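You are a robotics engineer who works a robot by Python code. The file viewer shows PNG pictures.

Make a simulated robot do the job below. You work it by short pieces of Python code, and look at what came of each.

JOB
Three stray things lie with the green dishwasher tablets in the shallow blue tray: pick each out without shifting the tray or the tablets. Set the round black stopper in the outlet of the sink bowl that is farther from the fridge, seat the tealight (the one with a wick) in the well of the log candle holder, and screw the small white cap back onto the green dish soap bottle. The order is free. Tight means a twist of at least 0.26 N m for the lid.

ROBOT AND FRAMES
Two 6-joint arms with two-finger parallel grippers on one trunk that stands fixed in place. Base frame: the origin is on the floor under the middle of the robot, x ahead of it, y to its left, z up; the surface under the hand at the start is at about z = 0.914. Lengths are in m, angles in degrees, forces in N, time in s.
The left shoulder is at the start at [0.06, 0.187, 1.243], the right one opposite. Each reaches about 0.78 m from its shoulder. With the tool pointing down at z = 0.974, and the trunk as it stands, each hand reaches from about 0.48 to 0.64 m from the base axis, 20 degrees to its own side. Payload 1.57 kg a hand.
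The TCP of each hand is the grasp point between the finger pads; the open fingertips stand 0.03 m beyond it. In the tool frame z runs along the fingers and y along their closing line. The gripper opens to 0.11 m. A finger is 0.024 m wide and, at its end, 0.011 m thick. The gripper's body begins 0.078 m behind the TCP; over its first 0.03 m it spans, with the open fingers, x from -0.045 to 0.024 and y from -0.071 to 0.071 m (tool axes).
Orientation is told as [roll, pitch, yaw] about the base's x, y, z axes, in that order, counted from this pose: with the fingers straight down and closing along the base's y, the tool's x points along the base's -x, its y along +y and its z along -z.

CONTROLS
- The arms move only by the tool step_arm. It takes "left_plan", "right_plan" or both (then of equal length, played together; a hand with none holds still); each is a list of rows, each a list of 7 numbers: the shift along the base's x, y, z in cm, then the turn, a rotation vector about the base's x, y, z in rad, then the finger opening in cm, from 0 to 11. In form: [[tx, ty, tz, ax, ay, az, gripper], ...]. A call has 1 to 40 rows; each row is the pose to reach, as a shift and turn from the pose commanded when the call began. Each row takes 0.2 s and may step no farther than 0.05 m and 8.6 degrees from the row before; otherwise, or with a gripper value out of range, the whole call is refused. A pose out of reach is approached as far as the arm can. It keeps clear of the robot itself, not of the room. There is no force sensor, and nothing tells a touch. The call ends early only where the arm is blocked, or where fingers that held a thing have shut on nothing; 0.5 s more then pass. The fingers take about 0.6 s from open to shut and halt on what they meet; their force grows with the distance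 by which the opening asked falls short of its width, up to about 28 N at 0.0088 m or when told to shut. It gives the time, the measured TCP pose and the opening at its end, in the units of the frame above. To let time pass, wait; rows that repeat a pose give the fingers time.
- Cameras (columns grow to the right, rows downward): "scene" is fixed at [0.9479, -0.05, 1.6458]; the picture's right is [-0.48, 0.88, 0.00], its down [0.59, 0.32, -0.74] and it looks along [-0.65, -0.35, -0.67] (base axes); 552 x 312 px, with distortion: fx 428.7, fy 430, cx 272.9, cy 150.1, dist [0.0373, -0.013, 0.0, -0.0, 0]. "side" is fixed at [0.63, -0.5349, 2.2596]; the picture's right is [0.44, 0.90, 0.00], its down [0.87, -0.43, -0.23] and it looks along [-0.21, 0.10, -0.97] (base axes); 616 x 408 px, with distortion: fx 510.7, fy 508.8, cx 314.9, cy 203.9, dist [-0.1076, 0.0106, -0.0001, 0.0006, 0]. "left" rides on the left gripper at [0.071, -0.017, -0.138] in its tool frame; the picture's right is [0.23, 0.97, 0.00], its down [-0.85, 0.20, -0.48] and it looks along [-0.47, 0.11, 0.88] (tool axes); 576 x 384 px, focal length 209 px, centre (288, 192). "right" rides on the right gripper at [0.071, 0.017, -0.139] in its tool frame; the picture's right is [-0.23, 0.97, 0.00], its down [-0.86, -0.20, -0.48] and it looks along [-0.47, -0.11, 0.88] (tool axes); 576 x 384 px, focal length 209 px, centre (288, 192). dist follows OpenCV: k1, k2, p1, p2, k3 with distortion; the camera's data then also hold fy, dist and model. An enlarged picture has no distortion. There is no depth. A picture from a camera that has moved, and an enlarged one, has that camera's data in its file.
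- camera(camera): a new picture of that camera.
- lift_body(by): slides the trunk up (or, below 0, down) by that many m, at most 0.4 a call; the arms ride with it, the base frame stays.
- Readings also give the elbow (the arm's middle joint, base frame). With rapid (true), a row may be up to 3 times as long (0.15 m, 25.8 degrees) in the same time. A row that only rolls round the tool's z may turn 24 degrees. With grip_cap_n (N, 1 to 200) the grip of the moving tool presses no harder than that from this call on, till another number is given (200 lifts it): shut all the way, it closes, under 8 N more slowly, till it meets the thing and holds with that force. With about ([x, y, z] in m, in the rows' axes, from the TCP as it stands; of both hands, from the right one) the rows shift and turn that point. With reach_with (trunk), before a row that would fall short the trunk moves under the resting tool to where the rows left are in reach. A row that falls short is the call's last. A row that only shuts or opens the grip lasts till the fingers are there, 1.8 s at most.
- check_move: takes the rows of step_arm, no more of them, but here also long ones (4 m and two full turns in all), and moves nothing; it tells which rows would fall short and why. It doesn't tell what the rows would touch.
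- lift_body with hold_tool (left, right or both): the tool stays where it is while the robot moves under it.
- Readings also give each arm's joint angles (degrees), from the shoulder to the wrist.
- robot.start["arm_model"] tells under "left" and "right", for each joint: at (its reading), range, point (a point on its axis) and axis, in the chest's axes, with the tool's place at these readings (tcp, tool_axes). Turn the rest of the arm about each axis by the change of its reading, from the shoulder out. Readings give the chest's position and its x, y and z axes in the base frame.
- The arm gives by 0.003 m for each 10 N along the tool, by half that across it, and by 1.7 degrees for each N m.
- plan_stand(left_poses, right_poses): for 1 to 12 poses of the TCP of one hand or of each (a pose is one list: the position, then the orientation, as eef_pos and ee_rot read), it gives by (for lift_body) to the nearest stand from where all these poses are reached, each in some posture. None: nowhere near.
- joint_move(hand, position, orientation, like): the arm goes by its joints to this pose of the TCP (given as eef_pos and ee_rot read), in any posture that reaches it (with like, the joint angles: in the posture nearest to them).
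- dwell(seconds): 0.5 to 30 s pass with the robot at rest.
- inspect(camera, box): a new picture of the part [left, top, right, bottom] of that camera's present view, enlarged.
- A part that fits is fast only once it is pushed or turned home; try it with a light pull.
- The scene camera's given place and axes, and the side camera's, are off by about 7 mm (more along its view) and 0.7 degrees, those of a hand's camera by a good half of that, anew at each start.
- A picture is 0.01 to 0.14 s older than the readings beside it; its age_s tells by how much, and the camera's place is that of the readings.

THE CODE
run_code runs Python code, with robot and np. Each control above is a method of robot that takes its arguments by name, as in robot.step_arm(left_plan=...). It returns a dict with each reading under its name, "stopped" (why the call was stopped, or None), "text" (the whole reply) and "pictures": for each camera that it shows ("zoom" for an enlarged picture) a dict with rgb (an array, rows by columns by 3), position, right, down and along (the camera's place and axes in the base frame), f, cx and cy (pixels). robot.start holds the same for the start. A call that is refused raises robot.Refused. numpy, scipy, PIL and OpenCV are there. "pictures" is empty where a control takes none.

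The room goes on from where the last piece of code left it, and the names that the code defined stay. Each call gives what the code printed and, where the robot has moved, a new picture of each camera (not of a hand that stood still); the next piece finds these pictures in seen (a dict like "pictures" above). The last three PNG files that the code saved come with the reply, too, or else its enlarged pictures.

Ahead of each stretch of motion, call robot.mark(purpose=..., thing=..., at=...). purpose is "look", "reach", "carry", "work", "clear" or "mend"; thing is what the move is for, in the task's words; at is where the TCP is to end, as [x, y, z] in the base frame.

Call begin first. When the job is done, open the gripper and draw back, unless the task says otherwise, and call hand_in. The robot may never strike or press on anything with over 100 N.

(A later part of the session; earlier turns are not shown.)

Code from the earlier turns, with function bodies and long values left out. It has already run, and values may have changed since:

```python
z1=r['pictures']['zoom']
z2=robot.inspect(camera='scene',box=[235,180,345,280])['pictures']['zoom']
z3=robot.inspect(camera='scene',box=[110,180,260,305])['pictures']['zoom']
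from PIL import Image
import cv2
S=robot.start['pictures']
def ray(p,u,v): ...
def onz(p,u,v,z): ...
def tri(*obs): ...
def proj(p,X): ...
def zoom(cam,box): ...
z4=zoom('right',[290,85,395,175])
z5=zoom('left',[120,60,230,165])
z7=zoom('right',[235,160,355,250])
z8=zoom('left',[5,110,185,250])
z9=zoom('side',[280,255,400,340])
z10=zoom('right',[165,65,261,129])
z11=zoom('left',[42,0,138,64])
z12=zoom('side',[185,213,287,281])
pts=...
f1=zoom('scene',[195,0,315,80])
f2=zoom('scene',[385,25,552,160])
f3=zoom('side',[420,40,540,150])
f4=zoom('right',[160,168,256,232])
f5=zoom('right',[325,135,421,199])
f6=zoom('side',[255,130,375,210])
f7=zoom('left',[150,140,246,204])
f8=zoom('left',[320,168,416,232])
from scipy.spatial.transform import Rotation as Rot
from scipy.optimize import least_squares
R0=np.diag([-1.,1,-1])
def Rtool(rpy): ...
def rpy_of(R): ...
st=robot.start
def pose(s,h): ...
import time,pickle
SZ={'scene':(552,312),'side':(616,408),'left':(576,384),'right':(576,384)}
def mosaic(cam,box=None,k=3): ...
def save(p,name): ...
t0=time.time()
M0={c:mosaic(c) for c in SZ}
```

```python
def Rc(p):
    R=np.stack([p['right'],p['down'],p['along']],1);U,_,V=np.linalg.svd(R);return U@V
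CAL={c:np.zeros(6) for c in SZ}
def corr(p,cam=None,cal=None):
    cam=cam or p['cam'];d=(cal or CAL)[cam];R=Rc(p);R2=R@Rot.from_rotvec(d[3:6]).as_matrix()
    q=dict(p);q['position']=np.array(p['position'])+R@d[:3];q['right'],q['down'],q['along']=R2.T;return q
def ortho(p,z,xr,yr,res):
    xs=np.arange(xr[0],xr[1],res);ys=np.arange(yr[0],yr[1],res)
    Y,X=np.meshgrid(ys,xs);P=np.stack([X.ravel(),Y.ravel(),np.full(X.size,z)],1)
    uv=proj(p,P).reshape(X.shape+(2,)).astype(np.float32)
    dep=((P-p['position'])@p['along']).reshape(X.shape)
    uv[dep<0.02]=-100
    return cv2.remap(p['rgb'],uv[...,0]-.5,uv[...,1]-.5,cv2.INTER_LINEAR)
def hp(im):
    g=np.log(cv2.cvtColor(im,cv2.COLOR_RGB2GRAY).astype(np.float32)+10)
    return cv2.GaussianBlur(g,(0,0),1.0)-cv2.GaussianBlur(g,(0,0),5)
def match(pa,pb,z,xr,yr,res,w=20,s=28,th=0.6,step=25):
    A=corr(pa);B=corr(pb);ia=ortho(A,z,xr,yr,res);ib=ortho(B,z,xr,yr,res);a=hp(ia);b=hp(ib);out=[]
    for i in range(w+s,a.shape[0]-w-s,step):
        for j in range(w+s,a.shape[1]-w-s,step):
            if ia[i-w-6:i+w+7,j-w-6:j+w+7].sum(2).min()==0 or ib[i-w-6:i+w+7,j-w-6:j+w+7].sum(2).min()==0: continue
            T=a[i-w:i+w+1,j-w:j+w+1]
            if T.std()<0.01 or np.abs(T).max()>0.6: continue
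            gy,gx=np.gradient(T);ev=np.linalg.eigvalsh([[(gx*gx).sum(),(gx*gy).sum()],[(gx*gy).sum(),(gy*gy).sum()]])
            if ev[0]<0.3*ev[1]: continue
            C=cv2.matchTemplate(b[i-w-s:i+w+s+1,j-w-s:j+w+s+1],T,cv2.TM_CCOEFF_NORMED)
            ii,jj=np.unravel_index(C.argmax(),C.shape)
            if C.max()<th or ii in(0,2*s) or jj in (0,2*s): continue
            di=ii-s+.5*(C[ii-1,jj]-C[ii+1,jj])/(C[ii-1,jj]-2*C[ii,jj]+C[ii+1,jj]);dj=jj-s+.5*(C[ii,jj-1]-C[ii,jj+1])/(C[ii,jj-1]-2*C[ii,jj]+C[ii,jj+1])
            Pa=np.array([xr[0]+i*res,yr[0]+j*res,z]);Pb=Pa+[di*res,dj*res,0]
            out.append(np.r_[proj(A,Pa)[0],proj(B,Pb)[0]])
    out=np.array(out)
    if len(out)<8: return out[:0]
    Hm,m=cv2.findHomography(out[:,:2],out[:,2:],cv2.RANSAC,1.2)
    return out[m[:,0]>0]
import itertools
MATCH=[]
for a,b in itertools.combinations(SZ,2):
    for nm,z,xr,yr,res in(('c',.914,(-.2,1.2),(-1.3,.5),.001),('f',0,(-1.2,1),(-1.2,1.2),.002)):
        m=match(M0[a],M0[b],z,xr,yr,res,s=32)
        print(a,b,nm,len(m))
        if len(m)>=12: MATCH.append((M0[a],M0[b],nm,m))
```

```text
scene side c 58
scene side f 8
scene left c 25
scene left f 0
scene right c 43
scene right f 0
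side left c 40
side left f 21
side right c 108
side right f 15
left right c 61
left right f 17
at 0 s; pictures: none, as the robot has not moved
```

```python
for z,c in ((z1,'side'),(z2,'scene'),(z3,'scene'),(z4,'right'),(z5,'left'),(z7,'right'),(z8,'left'),(z9,'side'),(z10,'right'),(z11,'left'),(z12,'side'),(f1,'scene'),(f2,'scene'),(f3,'side'),(f4,'right'),(f5,'right'),(f6,'side'),(f7,'left'),(f8,'left')): z['cam']=c
# nominal camera in tool
CT={'right':(np.array([.071,.0166,-.1387]),Rc(dict(right=[-.227,.974,0],down=[-.8555,-.1995,-.478],along=[-.4655,-.1085,.8783]))),
    'left':(np.array([.0707,-.0166,-.138]),Rc(dict(right=[.227,.974,0],down=[-.8548,.1992,-.479],along=[-.4665,.1087,.8778])))}
def toolpose(p):
    t,R=CT[p['cam']];Rt=Rc(p)@R.T;return np.array(p['position'])-Rt@t,Rt
for h in('left','right'):
    a,b=toolpose(M0[h]);print(a,rpy_of(b),st[h+'_eef_pos'],st[h+'_ee_rot'])
TP0={h:toolpose(M0[h]) for h in('left','right')}
# (picture, toolpose, gap, sx, sy, u, v, sigma)
FING=[(f4,TP0['right'],.11,1,-1,341.5,49.5,2),(f4,TP0['right'],.11,-1,-1,400.5,186,2),(f5,TP0['right'],.11,1,1,150.5,73,2),(f5,TP0['right'],.11,-1,1,161,226,3),
(f7,TP0['left'],.11,1,-1,449,62,2),(f7,TP0['left'],.11,-1,-1,436,213,4),(f8,TP0['left'],.11,1,1,201,60,2),(f8,TP0['left'],.11,-1,1,145,191,2),
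(f1,TP0['right'],.11,1,-1,157,194,2),(f1,TP0['right'],.11,-1,-1,128.5,216.5,2),(f1,TP0['right'],.11,-1,1,347,277,3),
(f2,TP0['left'],.11,-1,-1,207,223,2),(f2,TP0['left'],.11,-1,1,398,279,3),
(f6,TP0['right'],.11,-1,-1,179,386,3),(f6,TP0['right'],.11,-1,1,430,266,3),(f3,TP0['left'],.11,-1,-1,165,385,3)]
SCREW=[(M0['right'],TP0['right'],[(376,862),(553,833),(1039,751),(1265,713)]),(M0['left'],TP0['left'],[(483,709),(686,742),(1126,815),(1288,842)])]
PTS={k:[a[1:] for a in o] for k,o in pts.items()}
cams=list(SZ)
GEO=np.array([.914,0,.0115,.001,.03,.02,-.085,.026,.046])
GEO0=GEO.copy()
def ba(verbose=True):
    global GEO
    def unpack(x): return {c:x[6*i:6*i+6] for i,c in enumerate(cams)},x[24:33],x[33:].reshape(-1,3)
    def res(x,parts=False):
        cal,g,P=unpack(x);r={}
        r['prior']=np.concatenate([cal[c]/(np.array([.005,.005,.008,.008,.008,.008])*(1 if c in('scene','side') else .6)) for c in cams]+[(g-GEO0)/[.001,.002,.001,.001,.0007,.02,.02,.02,.02]])
        for n,(a,b,nm,m) in enumerate(MATCH):
            A=corr(a,cal=cal);B=corr(b,cal=cal);z=g[0] if nm=='c' else g[1]
            d=A['along']+np.outer((m[:,0]-A['cx'])/A['f'],A['right'])+np.outer((m[:,1]-A['cy'])/A['f'],A['down'])
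            X=A['position']+d*((z-A['position'][2])/d[:,2])[:,None]
            r[f"m{n}{a['cam']}-{b['cam']}{nm}"]=((proj(B,X)-m[:,2:])/(0.6*max(1,np.sqrt(len(m)/20)))).ravel()
        r['fing']=np.concatenate([(proj(corr(p,cal=cal),T[0]+T[1]@np.array([sx*g[2],sy*(gap/2+g[3]),g[4]]))[0]-[u,v])/sg for p,T,gap,sx,sy,u,v,sg in FING])
        r['screw']=np.concatenate([((proj(corr(p,cal=cal),T[0]+np.array([[g[5],y,g[6]] for y in(-g[8],-g[7],g[7],g[8])])@T[1].T)-uv)/2.5).ravel() for p,T,uv in SCREW])
        r['pts']=np.concatenate([(proj(corr(p,cal=cal),P[i])[0]-[u,v])/1.5 for i,k in enumerate(PTS) for p,u,v in PTS[k]])
        return r if parts else np.concatenate(list(r.values()))
    x0=np.concatenate([CAL[c] for c in cams]+[GEO]+[tri(*[(corr(p),u,v) for p,u,v in PTS[k]])[0] for k in PTS])
    s=least_squares(res,x0,loss='soft_l1',f_scale=2,x_scale=.001)
    cal,GEO,P=unpack(s.x);CAL.update(cal)
    sd=np.sqrt(np.diag(np.linalg.inv(s.jac.T@s.jac)));scal,sg,sP=unpack(sd)
    if verbose:
        for c in cams: print(c,(CAL[c]*1000).round(1),(scal[c]*1000).round(1))
        print('geo',GEO,sg)
        print({k:round(float(np.sqrt((v**2).mean())),2) for k,v in res(s.x,True).items()})
        print(res(s.x,True)['fing'].round(1))
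        for i,k in enumerate(PTS): print(k,P[i],sP[i],tri(*[(corr(p),u,v) for p,u,v in PTS[k]])[1])
    return dict(zip(PTS,P))
X=ba()
```

```text
[ 0.4031 -0.0603  1.2815] [ 0.0378  0.0788 -0.0279] [0.4026, -0.0611, 1.2817] [0.1, 0.1, 0.1]
[ 0.3842 -0.4127  1.2889] [0.0314 0.1175 0.1387] [0.3846, -0.4135, 1.2891] [0.1, 0.1, 0.2]
scene [  2.3  -2.9   4.7   2.7 -12.4  10.5] [0.8 0.6 0.8 0.5 0.8 0.5]
side [ 0.1 -4.8 -3.   2.   7.4  4.1] [0.7 0.9 1.1 0.7 0.5 0.7]
left [ 0.1 -3.  -0.2  2.4 -1.4  6.1] [0.1 0.3 0.6 0.8 0.4 0.6]
right [ 2.1 -2.4  7.1 -1.6  4.6 -1.8] [0.1 0.3 0.6 0.7 0.4 0.6]
geo [ 0.9143  0.003   0.0114  0.0008  0.0303  0.0233 -0.0868  0.025   0.0456] [0.0006 0.0018 0.0001 0.0002 0.0006 0.0004 0.0008 0.0002 0.0004]
{'prior': 0.72, 'm0scene-sidec': 0.27, 'm1scene-leftc': 0.49, 'm2scene-rightc': 0.24, 'm3side-leftc': 0.26, 'm4side-leftf': 0.57, 'm5side-rightc': 0.13, 'm6side-rightf': 0.73, 'm7left-rightc': 0.49, 'm8left-rightf': 0.48, 'fing': 0.5, 'screw': 0.24, 'pts': 0.27}
[ 0.1 -0.1 -0.2 -0.1  0.2 -0.2  1.3  0.9 -0.2  0.4 -0.  -0.1 -0.7 -0.4
  0.2 -0.2  0.4 -0.1  0.7 -0.   0.3 -0.1  0.1  0.7 -0.1  0.1  0.2 -0.4
  0.1 -0.5  1.3 -1.1]
knob [ 0.4294 -0.32    0.9448] [0.0005 0.0005 0.0012] [0.0003, 0.0003, 0.0002, 0.0001]
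cap [ 0.4519 -0.2624  0.9452] [0.0006 0.0005 0.0012] [0.0003, 0.0006, 0.0008, 0.0001]
tea [ 0.4864 -0.2954  0.9344] [0.0006 0.0005 0.0012] [0.0, 0.0002, 0.0002, 0.0001]
well [ 0.5939 -0.3814  1.0078] [0.0006 0.0005 0.0011] [0.0002, 0.0003, 0.0004, 0.0005]
neck [ 0.6383 -0.4726  1.1183] [0.0006 0.0006 0.001 ] [0.0002, 0.0003, 0.0003]
grate [ 0.315  -0.6389  0.6801] [0.0007 0.0008 0.0016] [0.0001, 0.0001, 0.0002]
at 0 s; pictures: none, as the robot has not moved
```

```python
def Z(cam,P,k=6):
    W,H=SZ[cam];b=robot.camera(camera=cam)['pictures'][cam];b['cam']=cam
    u,v=proj(corr(b),np.array(P))[0];w,h=round(W/k),round(H/k)
    l=int(np.clip(round(u-w/2),0,W-w));t=int(np.clip(round(v-h/2),0,H-h))
    z=zoom(cam,[l,t,l+w,t+h]);z['cam']=cam;return z
def up(p,s=2,box=None):
    q=dict(p);im=p['rgb'];l=t=0
    if box is not None: l,t,r,b=[int(a) for a in box];l=max(l,0);t=max(t,0);im=im[t:b,l:r]
    q['rgb']=cv2.resize(im,None,fx=s,fy=s,interpolation=cv2.INTER_CUBIC);q['f']=p['f']*s;q['cx']=(p['cx']-l)*s;q['cy']=(p['cy']-t)*s
    if 'fy' in q:q['fy']=p['fy']*s
    return q
def gam(p,g=.6):
    q=dict(p);q['rgb']=(255*(p['rgb']/255.)**g).astype(np.uint8);return q
def circ(c,r,n=48,R=np.eye(3)):
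    a=np.linspace(0,2*np.pi,n,endpoint=False);return np.array(c)+np.stack([r*np.cos(a),r*np.sin(a),0*a],1)@R.T
def draw(p,*sets,col=None):
    im=p['rgb'].copy();q=corr(p);cols=[(255,0,0),(0,255,255),(255,0,255),(255,255,0),(0,255,0),(0,0,255)]
    for i,s in enumerate(sets):
        for u,v in proj(q,s):
            if abs(u)<1e4 and abs(v)<1e4: cv2.circle(im,(int(round((u-.5)*16)),int(round((v-.5)*16))),18,col or cols[i%6],-1,cv2.LINE_AA,4)
    return im
T={c:up(gam(Z(c,[.46,-.29,.93]),.7),2) for c in SZ}
for c in('scene','left','right'): save(T[c],f't_{c}.png')
```

```text
at 0 s; pictures: t_scene.png, t_left.png, t_right.png
```

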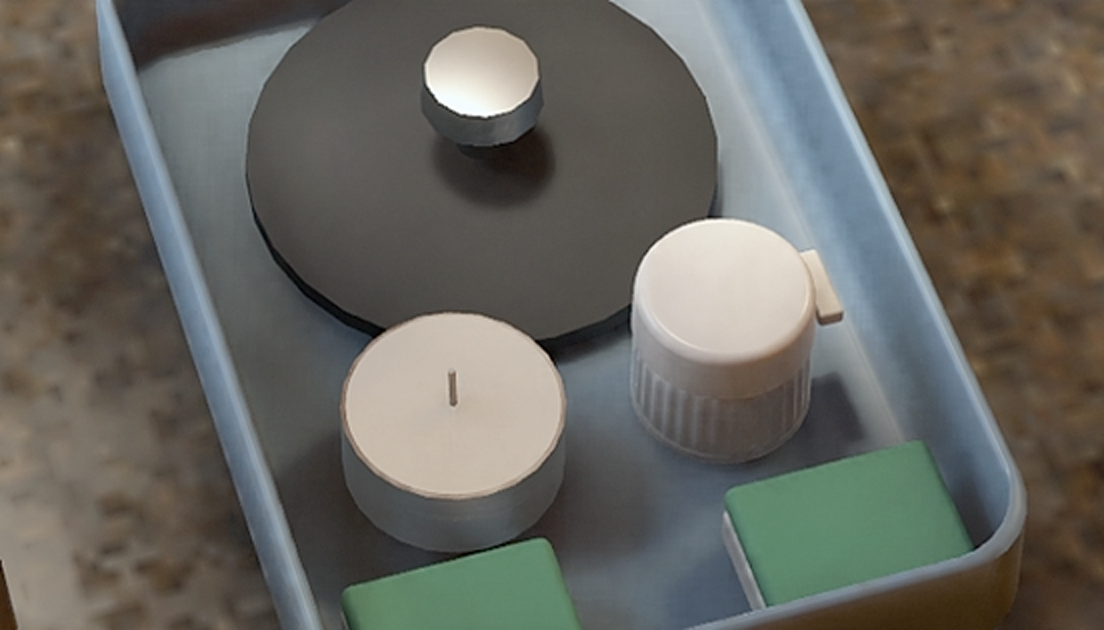

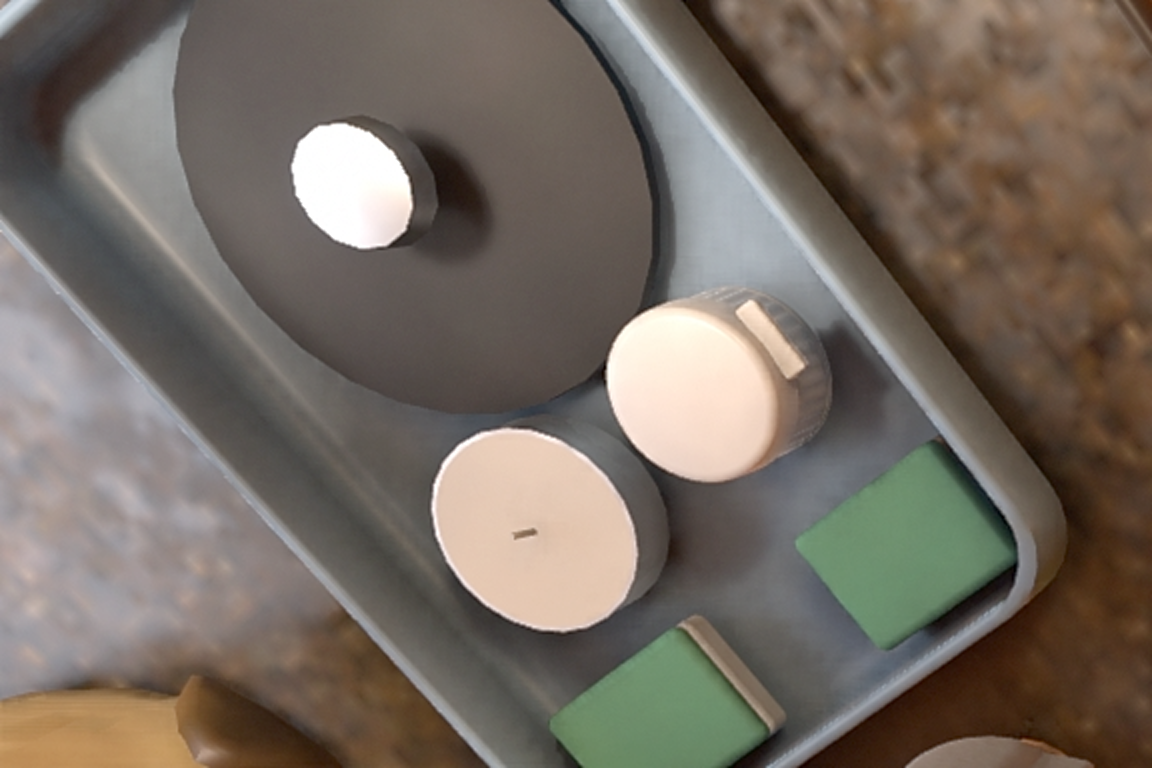

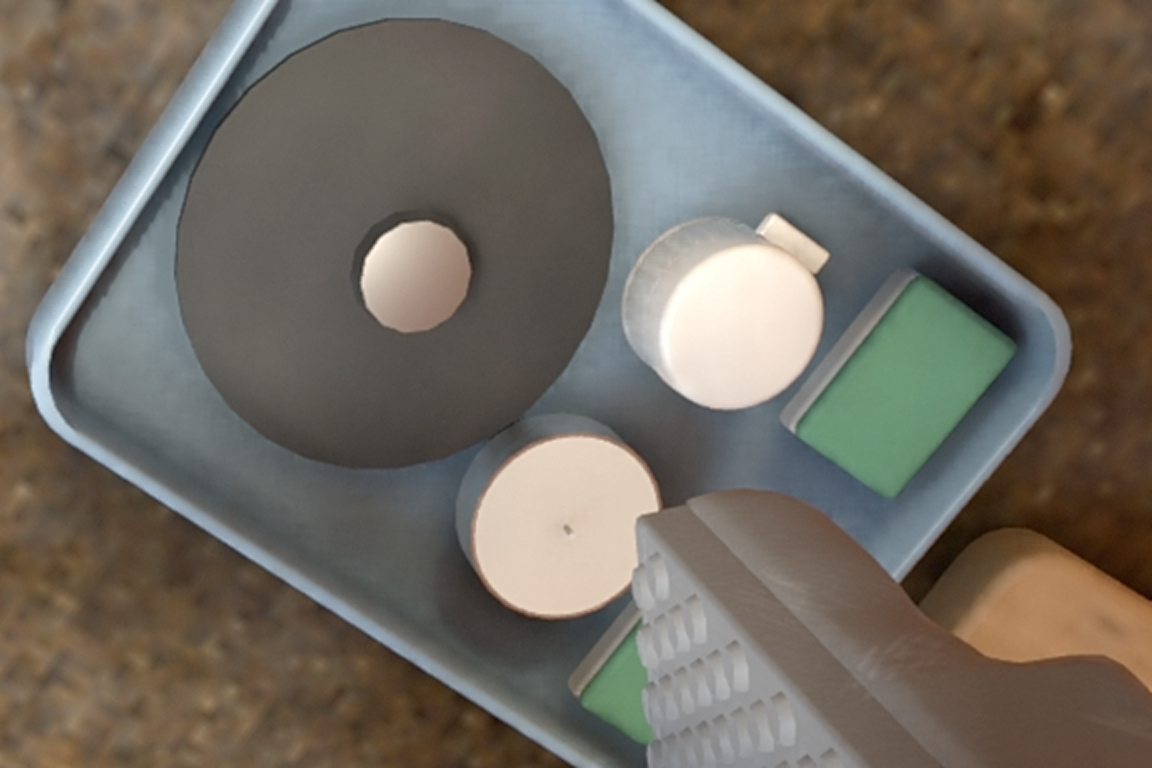

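```python
def fitcirc(obs,x0,fix=None):
    def r(x):
        x=x.copy()
        if fix:
            for k,v in fix.items(): x[k]=v
        return [np.linalg.norm(onz(corr(p),u,v,x[2])[:2]-x[:2])-x[3] for p,L in obs for u,v in L]
    s=least_squares(r,np.array(x0,float),x_scale=.001);x=s.x
    if fix:
        for k,v in fix.items(): x[k]=v
    return x,round(float(np.abs(s.fun).max()),4)
def ctri(*o): return tri(*[(corr(p),u,v) for p,u,v in o])
s_,l_,r_=T['scene'],T['left'],T['right']
print('disc',fitcirc([(s_,[(246,165),(718,160),(540,338),(300,280),(680,52)]),(l_,[(174,100),(480,413),(654,230),(260,310)]),(r_,[(175,270),(420,17),(613,220),(370,468)])],[.43,-.32,.92,.04]))
print('knob',fitcirc([(s_,[(423,72),(540,72),(482,27),(482,118)]),(l_,[(291,170),(414,200),(340,123),(366,249)]),(r_,[(360,280),(471,270),(420,220),(412,333)])],[.43,-.32,.94,.01]))
print('knobbot',fitcirc([(s_,[(420,98),(543,98),(482,147),(440,135),(525,133)]),(l_,[(438,200),(362,115),(420,150)]),(r_,[(352,275),(420,210),(370,230)])],[.43,-.32,.94,.01],{0:.4294,1:-.32}))
print('teatop',fitcirc([(s_,[(340,405),(567,405),(453,312),(453,499)]),(l_,[(431,510),(638,550),(510,428),(560,633)]),(r_,[(470,540),(575,432),(555,620)])],[.486,-.295,.93,.019]))
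print('teabot',fitcirc([(s_,[(453,552),(380,529),(540,517)]),(l_,[(668,535)]),(r_,[(457,515),(560,414)])],[.486,-.295,.92,.019],{0:.4864,1:-.2954,3:.019}))
print('captop',fitcirc([(s_,[(632,295),(816,295),(724,218)]),(l_,[(606,380),(715,482),(640,452)]),(r_,[(826,315),(730,410),(800,378)])],[.452,-.262,.945,.015]))
print('capbot',fitcirc([(s_,[(720,464),(650,437),(790,437)]),(l_,[(832,385),(740,287),(800,318)]),(r_,[(622,305),(715,217),(650,245)])],[.452,-.262,.92,.015]))
print('wicktop',ctri((s_,452,371),(l_,514,536),(r_,571,533)))
print('tab',ctri((s_,817,250),(l_,752,300),(r_,775,213)),ctri((s_,843,314),(l_,806,364),(r_,831,255)))
print('tabletA',ctri((s_,724,492),(l_,795,542),(r_,796,433)),ctri((s_,921,440),(l_,932,439),(r_,921,276)),ctri((l_,883,651),(r_,893,498)),ctri((r_,1017,346),(z1,446,161)))
print('tabletB',ctri((s_,342,590),(l_,549,722),(r_,580,703)),ctri((s_,547,537),(l_,680,627),(z1,372,253)),ctri((z1,412,266),(l_,771,736)))
print('rim corners',ctri((z1,203,66),(z2,307,38),(z4,237,26)),ctri((z1,456,150),(z2,395,229),(z4,473,206)),ctri((z1,136,246),(z2,156,73),(z4,107,214),(z5,119,129)))
print('well',fitcirc([(z9,[(369.5,136),(448,136),(409,96),(409,176.5)]),(z3,[(310,154),(368,153),(339,130),(339,177.5)]),(z7,[(354.5,208),(428.5,207),(392,176.5),(391,239)]),(z8,[(308,183),(364,196),(330,166),(343,213)])],[.594,-.381,1.008,.02]))
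print('neck',fitcirc([(z9,[(274.5,293),(328,293),(301,266),(301,320.5)]),(z3,[(144.5,49),(184,43),(166,31.5),(163,60)])],[.638,-.472,1.118,.012],{2:1.1183}))
O=ortho(corr(z1),.93,(.36,.56),(-.39,-.19),.0002);Image.fromarray(O).save('o.png')
D={c:up(Z(c,[.315,-.639,.71]),2) for c in ('scene','right')}
for c in D: save(gam(D[c],1.3),f'd_{c}.png')
```

```text
disc (array([ 0.4292, -0.3201,  0.9231,  0.042 ]), 0.0005)
knob (array([ 0.4295, -0.32  ,  0.9452,  0.0102]), 0.0002)
knobbot (array([ 0.4294, -0.32  ,  0.9377,  0.0107]), 0.0003)
teatop (array([ 0.4868, -0.2952,  0.9345,  0.019 ]), 0.0001)
teabot (array([ 0.4864, -0.2954,  0.9195,  0.019 ]), 0.0008)
captop (array([ 0.4522, -0.262 ,  0.9453,  0.0154]), 0.0003)
capbot (array([ 0.4527, -0.262 ,  0.9191,  0.0156]), 0.0003)
wicktop (array([ 0.4858, -0.2958,  0.9417]), [0.0002, 0.0003, 0.0003])
tab (array([ 0.4339, -0.2534,  0.9409]), [0.0001, 0.0002, 0.0003]) (array([ 0.4436, -0.2439,  0.9405]), [0.0003, 0.0003, 0.0003])
tabletA (array([ 0.479 , -0.2487,  0.9307]), [0.0001, 0.0002, 0.0]) (array([ 0.4541, -0.2241,  0.9307]), [0.0003, 0.0001, 0.0002]) (array([ 0.4962, -0.2309,  0.9317]), [0.0001, 0.0001]) (array([ 0.4716, -0.2059,  0.9303]), [0.0002, 0.0002])
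tabletB (array([ 0.5255, -0.2951,  0.9309]), [0.0002, 0.0003, 0.0002]) (array([ 0.5006, -0.2705,  0.9303]), [0.0004, 0.0004, 0.0003]) (array([ 0.5184, -0.2528,  0.9299]), [0.0007, 0.0007])
rim corners (array([ 0.359 , -0.3129,  0.9441]), [0.0024, 0.0026, 0.0015]) (array([ 0.4711, -0.2   ,  0.9389]), [0.0019, 0.0011, 0.0009]) (array([ 0.4339, -0.3929,  0.9381]), [0.0031, 0.0014, 0.0018, 0.0015])
well (array([ 0.594 , -0.3814,  1.0082,  0.0205]), 0.0004)
neck (array([ 0.6383, -0.4728,  1.1183,  0.0124]), 0.0004)
at 0 s; pictures: o.png, d_scene.png, d_right.png
```

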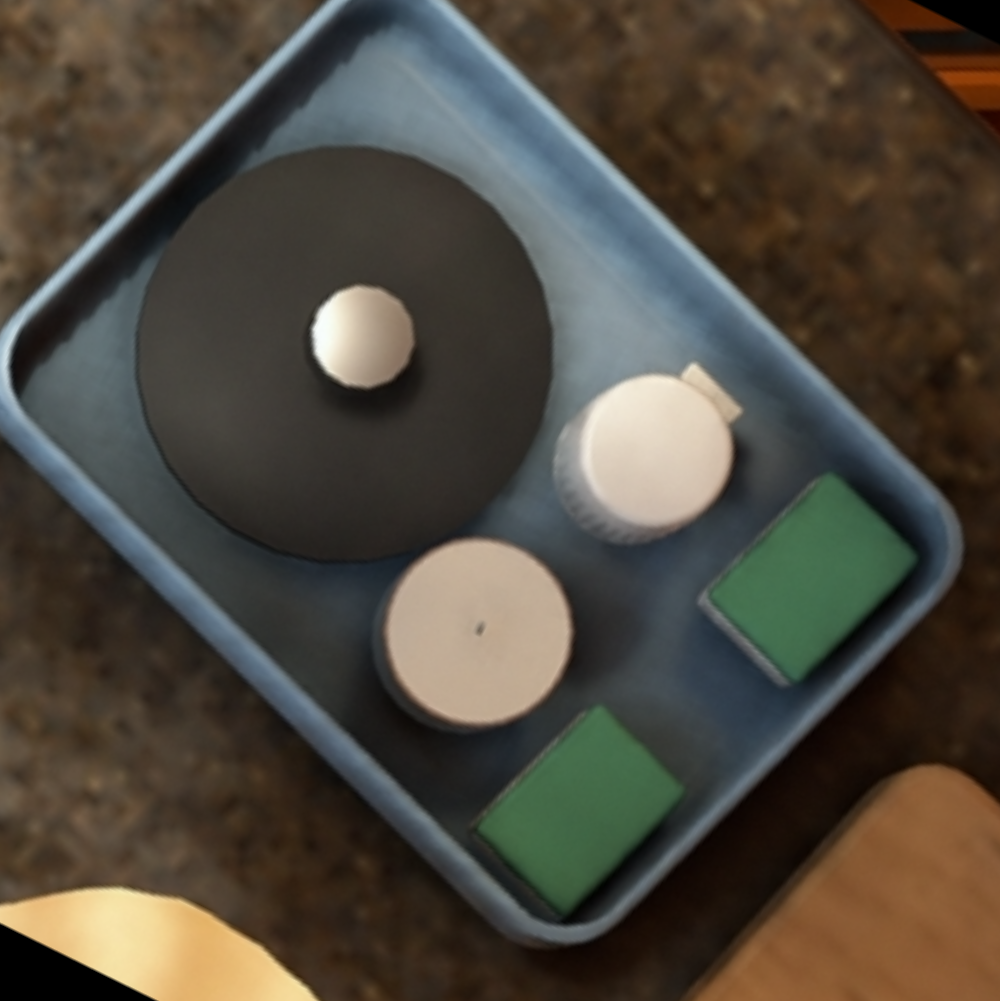

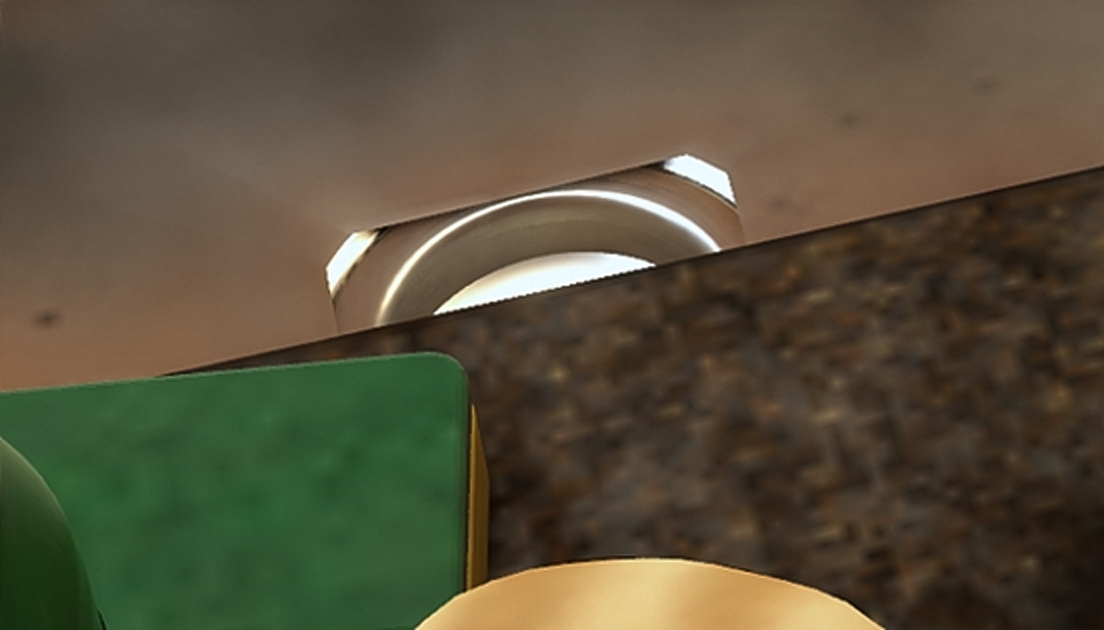

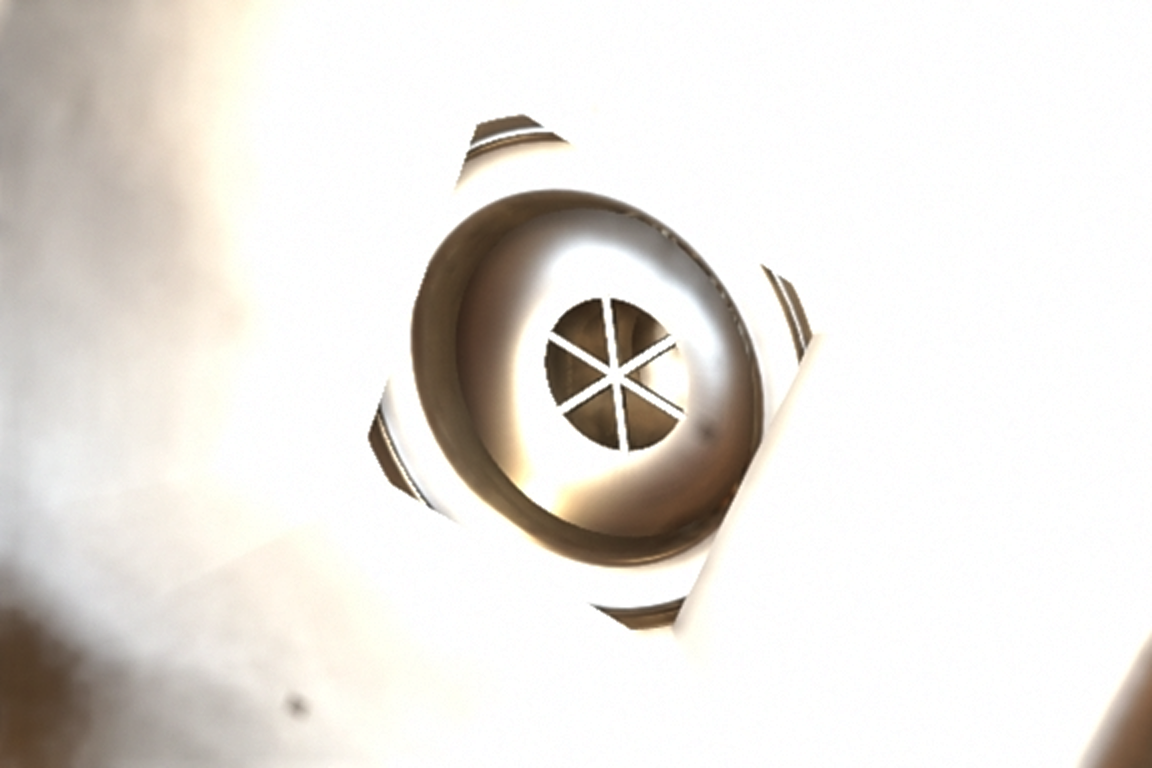

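```python
print('drain rim',fitcirc([(D['right'],[(412,335),(555,189),(763,410),(630,567),(480,500)]),(z12,[(224,205),(311,119),(399,205),(312,292)]),(z11,[(142,45),(305,245),(200,175)]),(D['scene'],[(575,194),(383,320),(716,250),(460,222)])],[.315,-.639,.71,.043]))
print('drain step',fitcirc([(D['right'],[(457,345),(635,536),(510,480)]),(z11,[(188,78),(240,16),(240,195)]),(D['scene'],[(590,252),(440,310),(500,270)])],[.315,-.639,.70,.04]))
print('floor corners',ctri((D['right'],369,435),(D['scene'],340,247),(z12,203,256),(z11,101,78)),ctri((D['right'],297,706),(D['scene'],47,318),(z11,20,209)))
O=ortho(corr(M0['side']),.914,(0,1.0),(-1.1,.3),.001)
for x in np.arange(0,1.01,.1): cv2.line(O,(0,int(x*1000)),(1400,int(x*1000)),(0,255,255),1);cv2.putText(O,f'{x:.1f}',(2,int(x*1000)-3),0,.5,(0,255,255))
for y in np.arange(-1.1,.31,.1): cv2.line(O,(int(round((y+1.1)*1000)),0),(int(round((y+1.1)*1000)),1000),(0,255,255),1);cv2.putText(O,f'{y:.1f}',(int((y+1.1)*1000)+2,14),0,.5,(0,255,255))
save(O,'o.png')
B=up(gam(Z('scene',[.638,-.473,1.02],3),.6),2);save(B,'b.png')
W=up(gam(Z('scene',[.594,-.381,1.0],6),.8),2);save(draw(W,circ([.594,-.3814,1.0082],.0205),circ([.594,-.3814,.9962],.0205)),'w.png')
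```

```text
drain rim (array([ 0.3145, -0.6394,  0.7007,  0.0451]), 0.0044)
drain step (array([ 0.3153, -0.6388,  0.687 ,  0.0398]), 0.0003)
floor corners (array([ 0.315 , -0.702 ,  0.7012]), [0.0011, 0.0024, 0.0015, 0.0013]) (array([ 0.3733, -0.7476,  0.7073]), [0.0003, 0.0003, 0.0004])
at 0 s; pictures: o.png, b.png, w.png
```

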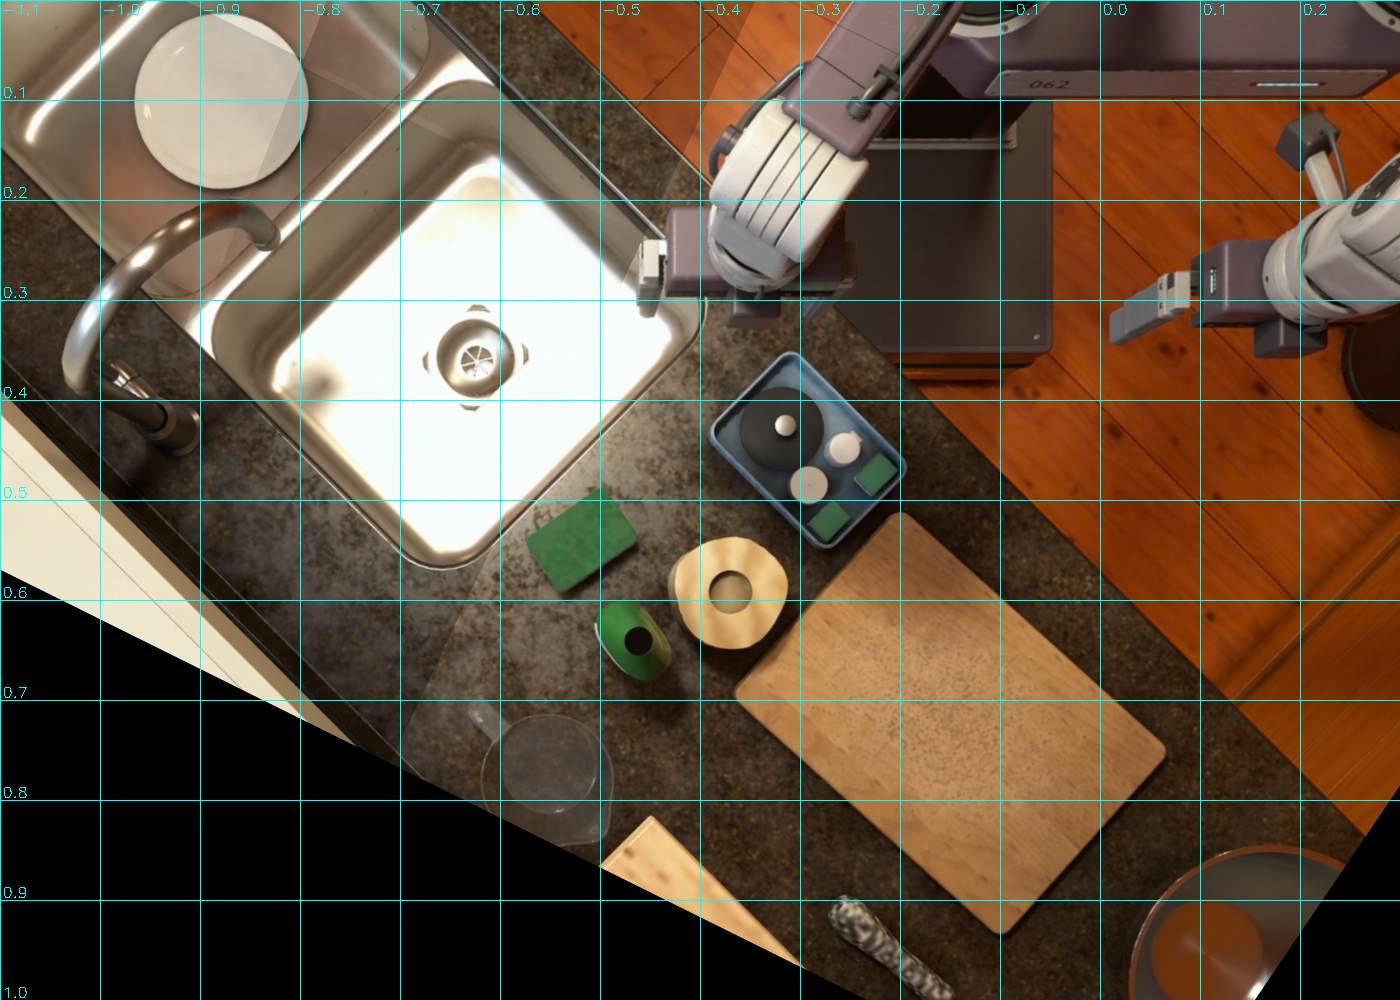

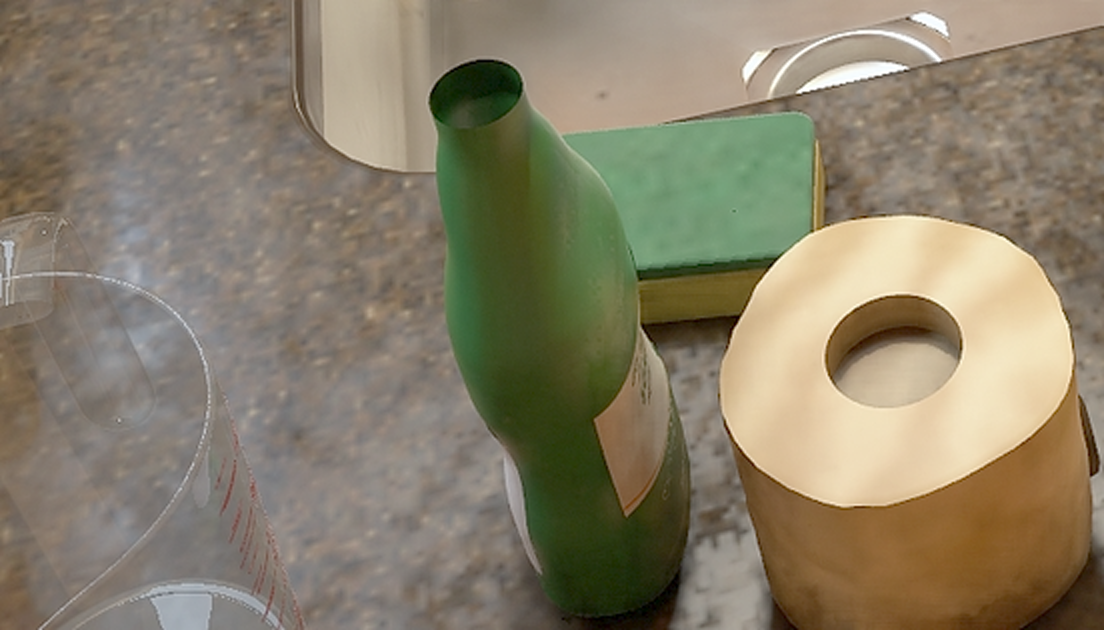

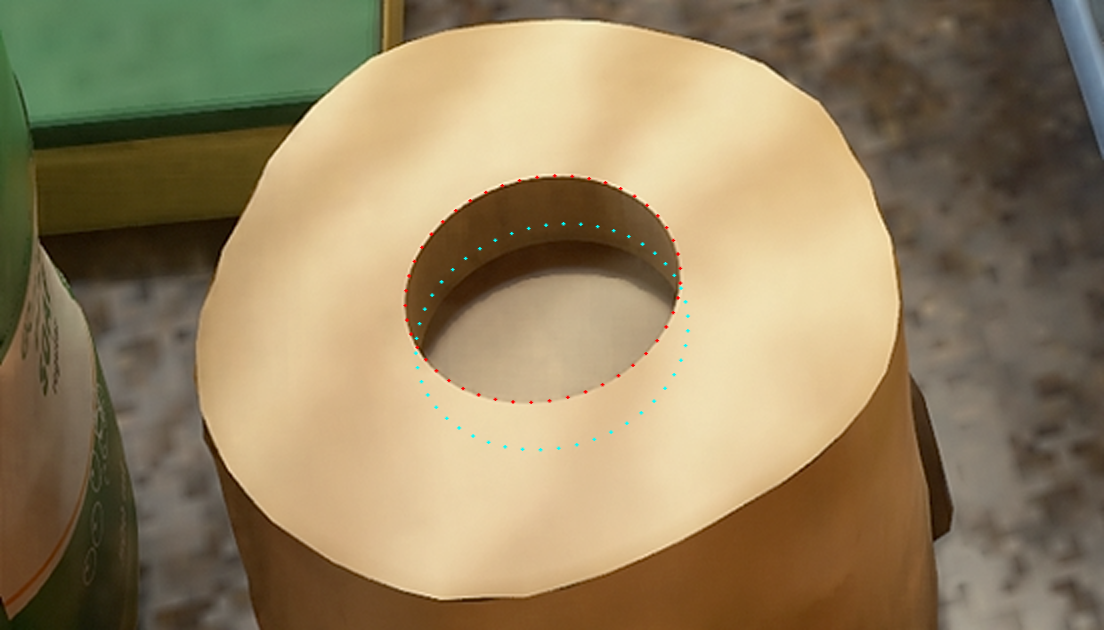

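```python
BC=np.array([.6383,-.4727])
Bl=up(gam(Z('left',[.638,-.473,1.04],4),.7),2);Br=up(gam(Z('right',[.638,-.473,.98],6),.6),2);Bs=up(gam(Z('side',[.638,-.473,1.02],6),.7),2)
ax=np.array([[*BC,z] for z in np.arange(.92,1.121,.01)])
save(draw(Bl,ax),'bl.png');save(draw(Br,ax),'br.png')
save(ortho(corr(Bs),1.03,(BC[0]-.06,BC[0]+.06),(BC[1]-.06,BC[1]+.06),.0002),'bs.png')
```

```text
at 0 s; pictures: bl.png, br.png, bs.png
```

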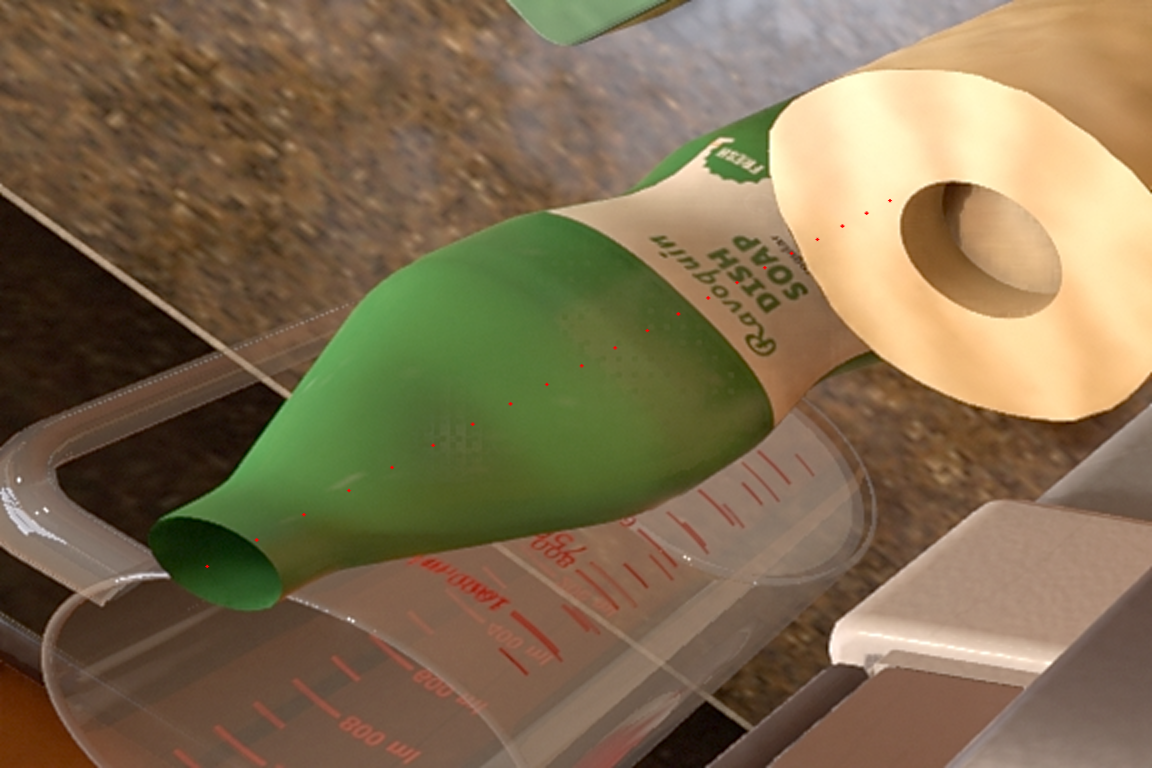

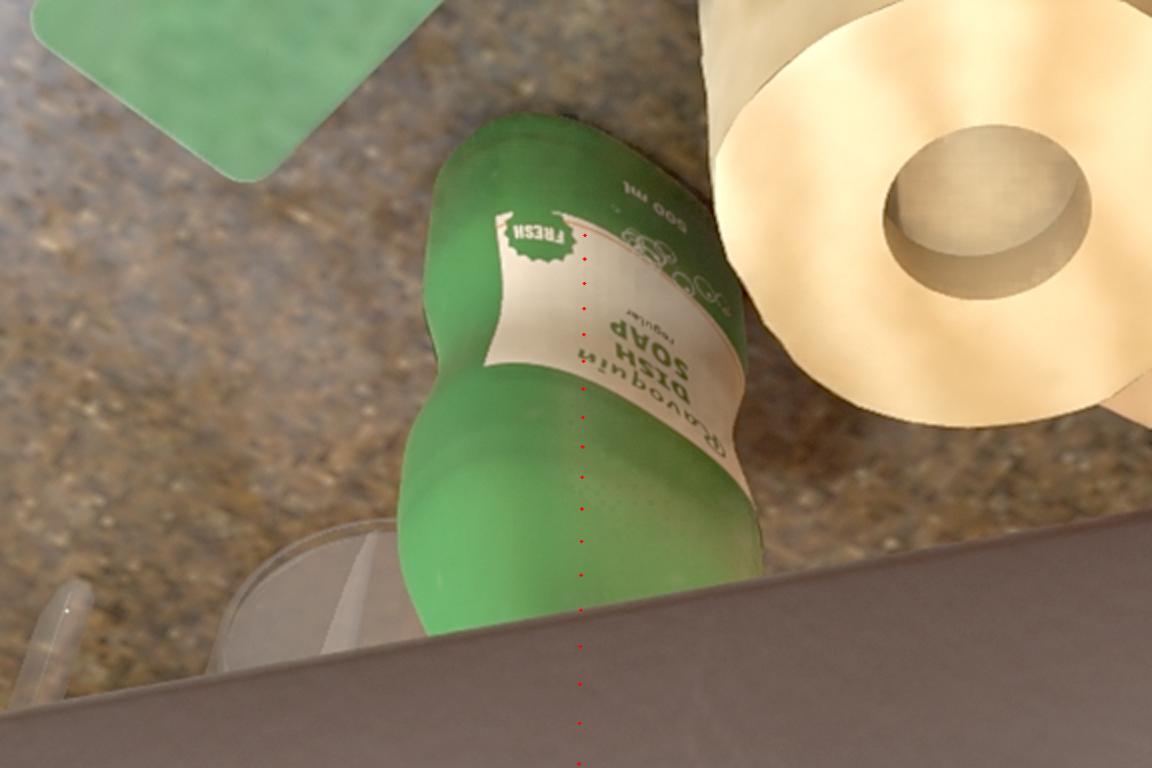

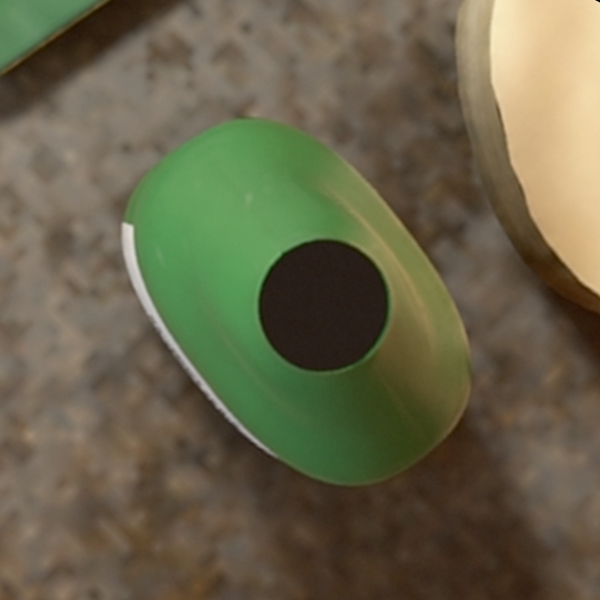

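```python
from scipy.interpolate import CubicSpline
sil=[(Bl,[(220,487),(290,396),(350,314),(385,278),(450,243),(500,221),(545,212),(590,203),(635,190),(680,147),(740,118),(790,99),(340,570),(420,553),(520,536),(620,520),(700,482),(773,428),(815,385),(845,370),(875,363)]),
(Br,[(428,636),(407,578),(398,520),(402,462),(420,410),(438,375),(425,300),(429,235),(437,178),(465,138),(525,113),(600,130),(660,170),(705,208),(746,300),(746,380),(735,430),(752,500),(762,560)]),
(B,[(437,135),(438,190),(449,250),(446,300),(462,380),(490,430),(507,500),(530,556),(555,606),(600,617),(660,595),(686,545),(689,460),(672,390),(640,310),(634,250),(605,185),(565,140),(530,105)])]
rays=[ray(corr(p),u,v) for p,L in sil for u,v in L]
cs=corr(Bs)['position']
for u,v in [(245,118),(190,136),(140,180),(300,133),(350,167),(400,228),(445,292),(468,350),(465,405),(425,455),(355,487),(290,465),(230,420),(170,350),(130,280)]:
    d=np.array([BC[0]-.06+v*.0002,BC[1]-.06+u*.0002,1.03])-cs;rays.append((cs,d/np.linalg.norm(d)))
zk=np.array([.916,.935,.955,.975,.99,1.005,1.02,1.04,1.06,1.08,1.10,1.118]);zz=np.arange(.917,1.118,.0005)
def bres(x):
    a=CubicSpline(zk,x[2:14])(zz);b=CubicSpline(zk,x[14:26])(zz);c,s=np.cos(x[0]),np.sin(x[0]);r=[]
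    for o,d in rays:
        P=o[:2]+np.outer((zz-o[2])/d[2],d[:2])-BC;u=P@[c,s];v=P@[-s,c]
        F=(np.abs(u/a)**x[1]+np.abs(v/b)**x[1])**(1/x[1]);r.append(((F-1)*np.hypot(u,v)/F).min())
    return np.r_[np.array(r)/.0003,np.diff(x[2:14],2)/.01,np.diff(x[14:26],2)/.004,(x[13]-.0124)/.0002,(x[25]-.0124)/.0002]
x0=np.r_[.58,2.6,[.037,.039,.039,.035,.032,.035,.039,.039,.035,.026,.016,.0124],[.024,.025,.025,.024,.023,.024,.025,.025,.023,.019,.014,.0124]]
s=least_squares(bres,x0,x_scale=np.r_[.1,.3,[.003]*24]);BX=s.x
print(np.degrees(BX[0]),BX[1],np.abs(s.fun[:len(rays)]).max());print(np.c_[zk,BX[2:14],BX[14:]])
print('spout',ctri((M0['side'],440,722),(M0['scene'],408,170)),'tap base',onz(corr(M0['side']),423,968,.914))
print('cam box',ctri((f3,232,108),(f3,232,108))[0] if 0 else [TP0['left'][1].T@(onz(corr(f3),u,v,1.43)-TP0['left'][0]) for u,v in[(210,72),(237,44),(272,54),(212,103),(250,114)]])
print(robot.check_move(right_plan=[[1,0,0,0,0,0,11]])['text'])
```

```text
37.95469228286041 2.6402239432875843 4.926017755276623
[[0.916  0.0383 0.0239]
 [0.935  0.0386 0.0256]
 [0.955  0.0389 0.0254]
 [0.975  0.0347 0.0252]
 [0.99   0.0335 0.0217]
 [1.005  0.036  0.0241]
 [1.02   0.0385 0.0252]
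 [1.04   0.0386 0.0242]
 [1.06   0.0326 0.0197]
 [1.08   0.0228 0.0176]
 [1.1    0.0142 0.0135]
 [1.118  0.0124 0.0124]]
spout (array([ 0.2992, -0.7855,  1.1255]), [0.0027, 0.0027]) tap base [ 0.4272 -0.9235  0.914 ]
cam box [array([ 0.0872, -0.0279, -0.1484]), array([ 0.0948, -0.0076, -0.1484]), array([ 0.0821,  0.0056, -0.1484]), array([ 0.0717, -0.0356, -0.1484]), array([ 0.0579, -0.0214, -0.1484])]
every row is in reach
at 0 s; pictures: scene, side
```

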